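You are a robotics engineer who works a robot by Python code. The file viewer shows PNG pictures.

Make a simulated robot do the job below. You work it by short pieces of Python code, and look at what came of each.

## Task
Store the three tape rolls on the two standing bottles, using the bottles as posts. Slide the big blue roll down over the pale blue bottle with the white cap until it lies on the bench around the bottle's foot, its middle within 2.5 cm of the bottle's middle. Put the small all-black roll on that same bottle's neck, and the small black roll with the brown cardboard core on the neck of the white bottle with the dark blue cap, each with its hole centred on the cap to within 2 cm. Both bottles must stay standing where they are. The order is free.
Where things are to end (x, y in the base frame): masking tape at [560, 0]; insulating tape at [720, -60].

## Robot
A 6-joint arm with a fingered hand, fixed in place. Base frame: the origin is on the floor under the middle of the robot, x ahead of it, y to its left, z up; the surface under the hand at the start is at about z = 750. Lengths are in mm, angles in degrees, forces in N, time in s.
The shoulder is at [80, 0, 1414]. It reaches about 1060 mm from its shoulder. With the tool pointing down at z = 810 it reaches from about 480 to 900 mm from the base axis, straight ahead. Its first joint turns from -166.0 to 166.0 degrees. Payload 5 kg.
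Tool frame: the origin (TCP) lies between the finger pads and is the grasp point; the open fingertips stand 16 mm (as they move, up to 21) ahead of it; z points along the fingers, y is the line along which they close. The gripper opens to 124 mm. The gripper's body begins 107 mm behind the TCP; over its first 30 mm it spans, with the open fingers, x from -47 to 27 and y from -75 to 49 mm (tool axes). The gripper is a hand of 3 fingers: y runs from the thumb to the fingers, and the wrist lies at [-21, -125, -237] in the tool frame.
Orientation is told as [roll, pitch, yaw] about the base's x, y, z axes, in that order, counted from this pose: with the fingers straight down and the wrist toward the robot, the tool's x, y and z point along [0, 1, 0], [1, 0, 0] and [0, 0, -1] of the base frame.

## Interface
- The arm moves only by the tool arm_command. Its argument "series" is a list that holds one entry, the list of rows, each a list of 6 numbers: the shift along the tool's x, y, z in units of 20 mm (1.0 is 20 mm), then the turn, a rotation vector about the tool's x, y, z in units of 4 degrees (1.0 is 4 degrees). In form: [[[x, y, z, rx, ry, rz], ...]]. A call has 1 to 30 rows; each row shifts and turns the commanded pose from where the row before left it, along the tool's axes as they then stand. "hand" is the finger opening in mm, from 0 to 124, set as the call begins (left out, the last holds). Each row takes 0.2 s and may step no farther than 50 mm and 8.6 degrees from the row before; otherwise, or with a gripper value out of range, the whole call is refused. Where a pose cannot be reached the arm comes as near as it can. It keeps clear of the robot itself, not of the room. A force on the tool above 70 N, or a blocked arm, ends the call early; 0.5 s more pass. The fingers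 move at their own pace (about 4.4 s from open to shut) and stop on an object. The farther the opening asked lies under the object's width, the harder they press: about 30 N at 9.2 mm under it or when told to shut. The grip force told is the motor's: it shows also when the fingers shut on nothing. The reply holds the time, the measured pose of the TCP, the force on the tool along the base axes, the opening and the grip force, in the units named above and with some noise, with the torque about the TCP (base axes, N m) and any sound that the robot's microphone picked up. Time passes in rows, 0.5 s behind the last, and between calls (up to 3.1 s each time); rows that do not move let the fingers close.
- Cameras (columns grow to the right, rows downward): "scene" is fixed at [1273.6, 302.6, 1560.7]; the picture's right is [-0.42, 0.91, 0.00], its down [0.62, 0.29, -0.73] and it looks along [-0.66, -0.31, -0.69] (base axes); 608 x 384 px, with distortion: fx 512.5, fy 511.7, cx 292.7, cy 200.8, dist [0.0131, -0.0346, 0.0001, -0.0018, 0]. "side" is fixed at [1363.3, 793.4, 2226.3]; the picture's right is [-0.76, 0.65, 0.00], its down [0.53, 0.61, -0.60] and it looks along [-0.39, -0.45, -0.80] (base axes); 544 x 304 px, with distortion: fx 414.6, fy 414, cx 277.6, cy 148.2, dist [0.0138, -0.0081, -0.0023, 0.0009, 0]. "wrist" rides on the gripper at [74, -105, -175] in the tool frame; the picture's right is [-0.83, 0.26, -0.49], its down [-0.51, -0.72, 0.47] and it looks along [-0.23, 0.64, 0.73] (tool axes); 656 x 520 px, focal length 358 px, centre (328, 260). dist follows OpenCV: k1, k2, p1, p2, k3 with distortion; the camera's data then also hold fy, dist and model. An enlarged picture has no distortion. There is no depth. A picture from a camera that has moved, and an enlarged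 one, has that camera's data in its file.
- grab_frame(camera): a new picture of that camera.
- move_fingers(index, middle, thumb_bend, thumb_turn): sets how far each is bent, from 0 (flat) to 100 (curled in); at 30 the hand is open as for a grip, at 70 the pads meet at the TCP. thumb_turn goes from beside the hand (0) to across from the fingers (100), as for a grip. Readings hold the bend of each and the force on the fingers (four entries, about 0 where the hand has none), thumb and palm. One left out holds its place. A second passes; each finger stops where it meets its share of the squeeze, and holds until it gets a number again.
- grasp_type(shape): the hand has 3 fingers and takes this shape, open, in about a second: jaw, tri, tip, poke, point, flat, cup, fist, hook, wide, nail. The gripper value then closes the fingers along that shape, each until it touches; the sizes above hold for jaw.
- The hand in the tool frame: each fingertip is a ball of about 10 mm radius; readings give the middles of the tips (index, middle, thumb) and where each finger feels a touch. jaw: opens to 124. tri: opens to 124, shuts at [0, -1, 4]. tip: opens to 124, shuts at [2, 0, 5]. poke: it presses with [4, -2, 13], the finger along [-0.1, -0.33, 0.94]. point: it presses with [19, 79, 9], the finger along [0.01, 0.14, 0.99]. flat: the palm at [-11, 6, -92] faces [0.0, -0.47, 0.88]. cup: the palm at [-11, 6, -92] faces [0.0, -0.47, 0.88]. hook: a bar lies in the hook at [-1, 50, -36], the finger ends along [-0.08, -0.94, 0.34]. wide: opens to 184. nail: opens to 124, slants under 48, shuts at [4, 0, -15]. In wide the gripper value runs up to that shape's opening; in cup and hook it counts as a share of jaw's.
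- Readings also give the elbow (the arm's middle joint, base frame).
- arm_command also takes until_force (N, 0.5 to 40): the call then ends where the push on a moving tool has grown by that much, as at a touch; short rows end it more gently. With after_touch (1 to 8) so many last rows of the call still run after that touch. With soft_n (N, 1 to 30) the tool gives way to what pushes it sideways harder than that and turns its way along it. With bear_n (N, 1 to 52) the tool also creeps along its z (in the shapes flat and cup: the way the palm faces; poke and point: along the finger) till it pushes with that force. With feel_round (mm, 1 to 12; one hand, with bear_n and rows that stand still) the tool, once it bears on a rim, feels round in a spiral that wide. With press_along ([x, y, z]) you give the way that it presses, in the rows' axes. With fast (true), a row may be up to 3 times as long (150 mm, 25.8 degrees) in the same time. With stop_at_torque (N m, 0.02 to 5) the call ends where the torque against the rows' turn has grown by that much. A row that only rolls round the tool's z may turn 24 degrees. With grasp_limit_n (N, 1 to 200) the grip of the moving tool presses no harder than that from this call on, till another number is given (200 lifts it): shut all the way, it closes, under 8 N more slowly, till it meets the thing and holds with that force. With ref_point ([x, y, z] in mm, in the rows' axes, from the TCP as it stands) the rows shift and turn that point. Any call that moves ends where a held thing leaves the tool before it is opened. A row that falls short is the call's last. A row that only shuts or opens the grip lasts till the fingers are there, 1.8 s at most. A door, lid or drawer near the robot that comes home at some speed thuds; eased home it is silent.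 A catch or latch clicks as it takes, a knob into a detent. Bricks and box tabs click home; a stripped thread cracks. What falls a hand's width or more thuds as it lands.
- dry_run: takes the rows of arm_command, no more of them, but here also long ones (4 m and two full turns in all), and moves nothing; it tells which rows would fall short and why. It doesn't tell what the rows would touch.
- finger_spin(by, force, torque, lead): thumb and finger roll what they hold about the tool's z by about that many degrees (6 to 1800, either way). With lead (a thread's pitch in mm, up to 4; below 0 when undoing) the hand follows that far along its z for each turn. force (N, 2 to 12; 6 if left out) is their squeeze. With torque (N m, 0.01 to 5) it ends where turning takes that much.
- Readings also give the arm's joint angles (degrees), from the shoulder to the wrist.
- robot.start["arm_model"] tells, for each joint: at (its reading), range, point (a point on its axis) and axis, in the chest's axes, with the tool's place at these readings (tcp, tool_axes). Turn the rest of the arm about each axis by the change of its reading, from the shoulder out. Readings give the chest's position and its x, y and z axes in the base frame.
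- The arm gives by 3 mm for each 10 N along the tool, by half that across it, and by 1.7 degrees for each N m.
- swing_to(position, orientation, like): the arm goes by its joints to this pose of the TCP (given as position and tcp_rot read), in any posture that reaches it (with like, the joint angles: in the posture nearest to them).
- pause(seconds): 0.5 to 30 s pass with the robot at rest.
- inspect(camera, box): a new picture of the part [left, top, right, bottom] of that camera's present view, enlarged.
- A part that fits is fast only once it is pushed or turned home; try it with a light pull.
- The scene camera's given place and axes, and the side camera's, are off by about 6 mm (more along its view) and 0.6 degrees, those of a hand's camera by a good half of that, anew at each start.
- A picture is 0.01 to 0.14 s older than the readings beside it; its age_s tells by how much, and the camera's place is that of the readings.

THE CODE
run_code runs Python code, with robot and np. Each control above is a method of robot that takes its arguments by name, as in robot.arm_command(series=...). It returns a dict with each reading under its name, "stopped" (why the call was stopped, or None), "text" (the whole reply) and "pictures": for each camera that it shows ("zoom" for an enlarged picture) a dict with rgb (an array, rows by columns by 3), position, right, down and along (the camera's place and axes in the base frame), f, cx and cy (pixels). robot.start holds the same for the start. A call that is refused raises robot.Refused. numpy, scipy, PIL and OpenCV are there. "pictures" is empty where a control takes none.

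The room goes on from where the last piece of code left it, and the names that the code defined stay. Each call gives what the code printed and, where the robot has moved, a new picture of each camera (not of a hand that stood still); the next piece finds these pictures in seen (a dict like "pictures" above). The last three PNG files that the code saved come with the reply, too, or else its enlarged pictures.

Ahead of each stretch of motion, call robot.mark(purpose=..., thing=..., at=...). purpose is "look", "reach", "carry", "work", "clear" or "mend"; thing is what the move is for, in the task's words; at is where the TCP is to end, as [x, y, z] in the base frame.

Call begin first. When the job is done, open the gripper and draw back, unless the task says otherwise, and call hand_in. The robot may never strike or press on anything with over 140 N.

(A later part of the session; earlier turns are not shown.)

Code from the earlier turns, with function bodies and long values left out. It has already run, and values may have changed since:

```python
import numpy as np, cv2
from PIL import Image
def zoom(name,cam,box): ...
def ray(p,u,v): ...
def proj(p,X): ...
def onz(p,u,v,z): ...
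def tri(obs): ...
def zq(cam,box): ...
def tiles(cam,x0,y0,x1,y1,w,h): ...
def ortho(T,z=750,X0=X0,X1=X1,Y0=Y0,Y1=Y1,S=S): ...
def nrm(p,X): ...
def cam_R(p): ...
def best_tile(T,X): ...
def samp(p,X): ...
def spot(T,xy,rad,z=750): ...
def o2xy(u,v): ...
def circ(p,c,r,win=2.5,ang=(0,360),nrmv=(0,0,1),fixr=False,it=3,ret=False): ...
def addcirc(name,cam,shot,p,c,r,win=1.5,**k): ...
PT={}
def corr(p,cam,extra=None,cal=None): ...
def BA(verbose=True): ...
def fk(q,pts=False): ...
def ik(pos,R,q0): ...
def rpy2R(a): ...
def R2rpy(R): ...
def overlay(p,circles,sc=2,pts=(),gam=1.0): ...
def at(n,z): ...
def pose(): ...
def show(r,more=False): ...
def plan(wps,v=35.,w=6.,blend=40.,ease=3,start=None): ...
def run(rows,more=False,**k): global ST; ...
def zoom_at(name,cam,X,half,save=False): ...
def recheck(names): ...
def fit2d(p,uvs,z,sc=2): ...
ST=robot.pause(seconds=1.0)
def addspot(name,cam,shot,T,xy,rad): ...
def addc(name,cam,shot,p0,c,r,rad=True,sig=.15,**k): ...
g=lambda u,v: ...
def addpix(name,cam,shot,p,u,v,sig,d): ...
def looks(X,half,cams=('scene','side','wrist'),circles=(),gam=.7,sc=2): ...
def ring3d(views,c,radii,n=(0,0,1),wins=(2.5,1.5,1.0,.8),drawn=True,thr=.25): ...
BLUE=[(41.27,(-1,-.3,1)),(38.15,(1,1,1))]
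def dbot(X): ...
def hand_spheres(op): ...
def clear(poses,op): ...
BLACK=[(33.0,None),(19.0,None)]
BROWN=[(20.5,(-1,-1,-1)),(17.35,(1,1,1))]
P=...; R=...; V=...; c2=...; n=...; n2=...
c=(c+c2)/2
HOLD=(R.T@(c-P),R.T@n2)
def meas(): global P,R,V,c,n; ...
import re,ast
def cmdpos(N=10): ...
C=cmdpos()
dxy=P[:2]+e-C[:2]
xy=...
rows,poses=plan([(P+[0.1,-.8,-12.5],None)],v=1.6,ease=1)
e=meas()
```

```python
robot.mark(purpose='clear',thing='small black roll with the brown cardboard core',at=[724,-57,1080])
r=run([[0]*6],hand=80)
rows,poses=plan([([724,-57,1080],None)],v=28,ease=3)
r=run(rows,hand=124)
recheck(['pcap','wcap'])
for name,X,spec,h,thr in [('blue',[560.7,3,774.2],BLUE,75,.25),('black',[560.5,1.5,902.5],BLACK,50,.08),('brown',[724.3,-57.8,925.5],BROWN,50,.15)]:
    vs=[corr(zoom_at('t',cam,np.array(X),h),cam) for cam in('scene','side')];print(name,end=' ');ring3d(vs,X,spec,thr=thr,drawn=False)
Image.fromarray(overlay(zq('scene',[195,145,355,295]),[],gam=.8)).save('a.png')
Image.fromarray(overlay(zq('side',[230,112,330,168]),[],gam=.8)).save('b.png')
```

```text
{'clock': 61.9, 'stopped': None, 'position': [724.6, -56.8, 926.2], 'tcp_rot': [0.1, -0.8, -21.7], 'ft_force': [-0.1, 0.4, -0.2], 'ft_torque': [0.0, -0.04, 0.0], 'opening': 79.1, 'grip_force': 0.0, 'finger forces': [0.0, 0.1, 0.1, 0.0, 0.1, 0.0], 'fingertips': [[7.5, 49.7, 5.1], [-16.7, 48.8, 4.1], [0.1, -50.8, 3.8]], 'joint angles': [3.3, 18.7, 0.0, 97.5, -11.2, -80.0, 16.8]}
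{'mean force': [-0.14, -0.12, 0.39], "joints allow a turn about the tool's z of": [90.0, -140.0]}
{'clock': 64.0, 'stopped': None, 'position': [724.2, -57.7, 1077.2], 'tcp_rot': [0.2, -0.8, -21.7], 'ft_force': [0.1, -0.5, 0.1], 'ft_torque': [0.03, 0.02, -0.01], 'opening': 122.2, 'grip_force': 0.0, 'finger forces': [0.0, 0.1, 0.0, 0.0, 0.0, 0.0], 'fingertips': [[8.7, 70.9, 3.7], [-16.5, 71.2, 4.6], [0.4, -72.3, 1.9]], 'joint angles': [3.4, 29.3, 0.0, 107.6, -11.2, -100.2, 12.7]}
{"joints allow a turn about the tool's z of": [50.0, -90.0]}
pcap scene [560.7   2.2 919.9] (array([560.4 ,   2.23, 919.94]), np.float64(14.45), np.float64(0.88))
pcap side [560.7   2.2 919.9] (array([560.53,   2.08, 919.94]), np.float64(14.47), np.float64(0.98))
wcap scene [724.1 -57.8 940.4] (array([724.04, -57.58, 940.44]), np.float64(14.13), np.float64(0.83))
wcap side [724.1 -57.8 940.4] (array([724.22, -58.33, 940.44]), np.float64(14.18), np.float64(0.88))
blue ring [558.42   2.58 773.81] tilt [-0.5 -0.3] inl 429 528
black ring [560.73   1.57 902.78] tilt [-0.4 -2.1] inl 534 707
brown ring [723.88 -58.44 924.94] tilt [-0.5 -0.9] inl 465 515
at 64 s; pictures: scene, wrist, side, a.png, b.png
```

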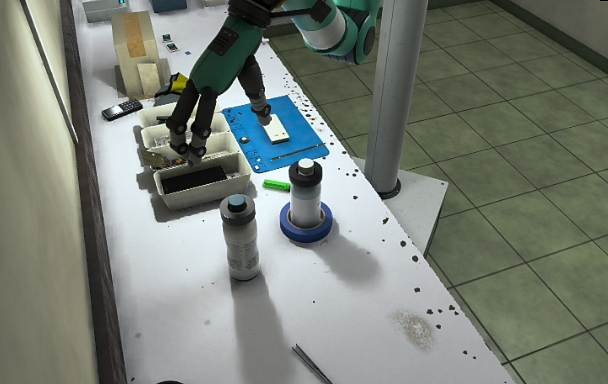

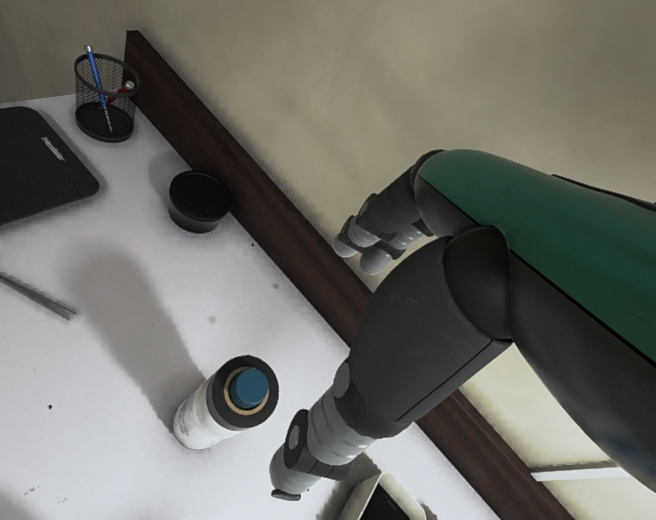

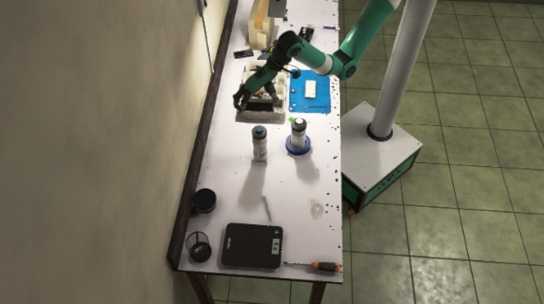

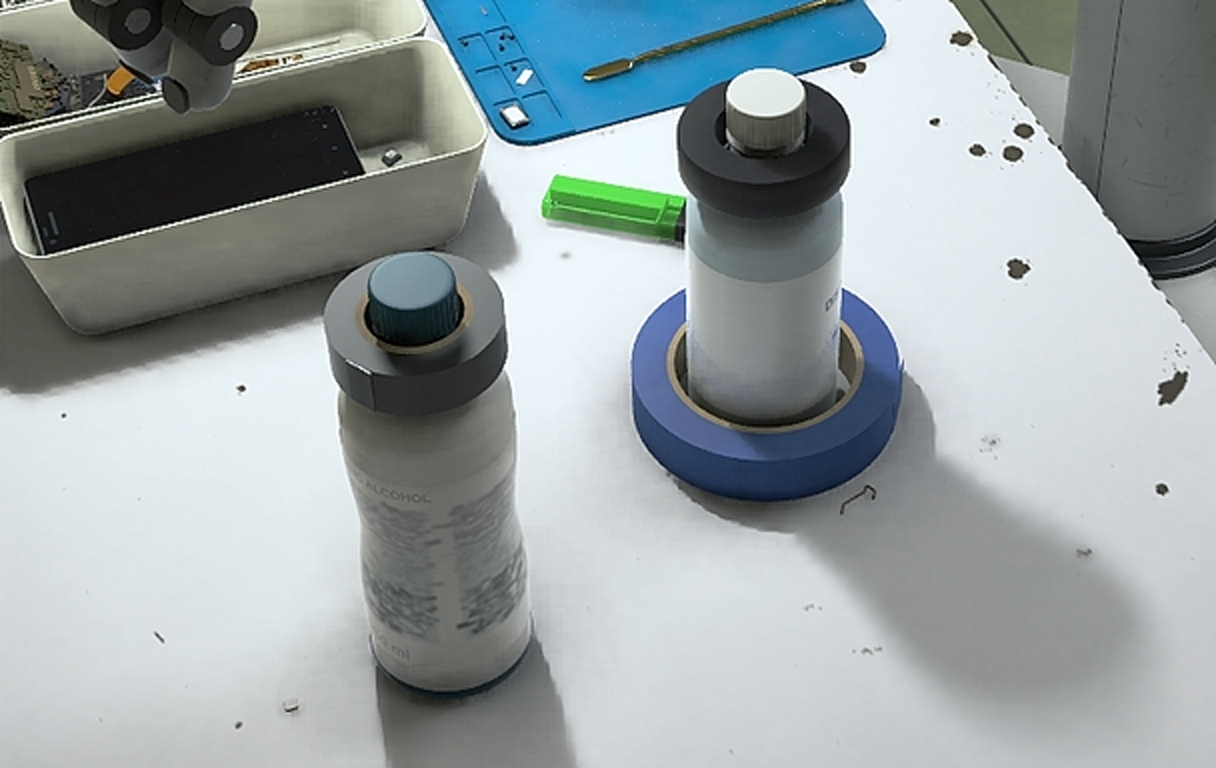

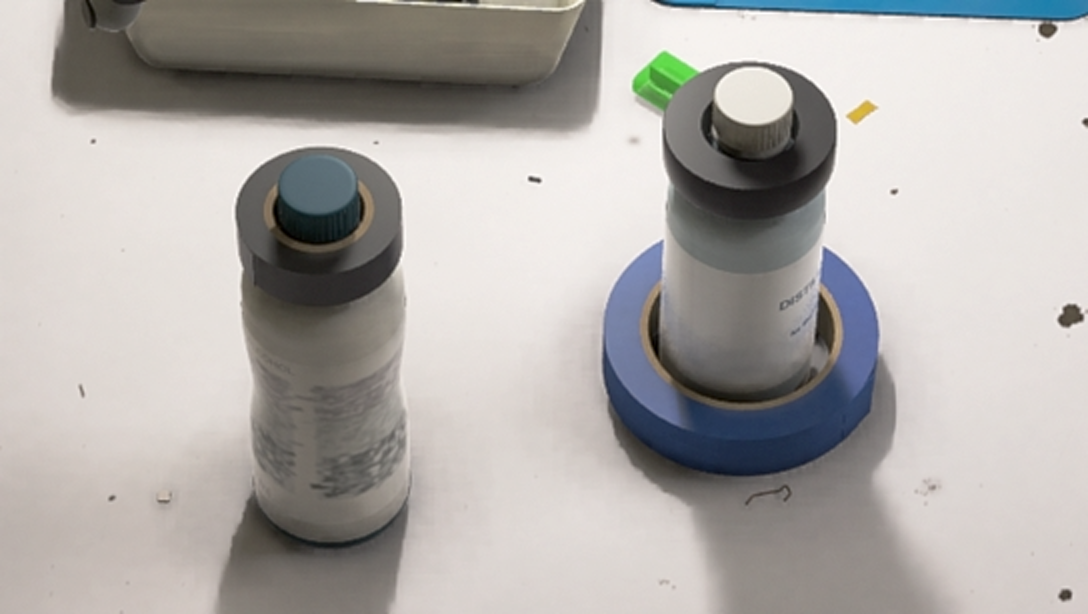

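Request:
hand_in()

```text
Handed in.
```

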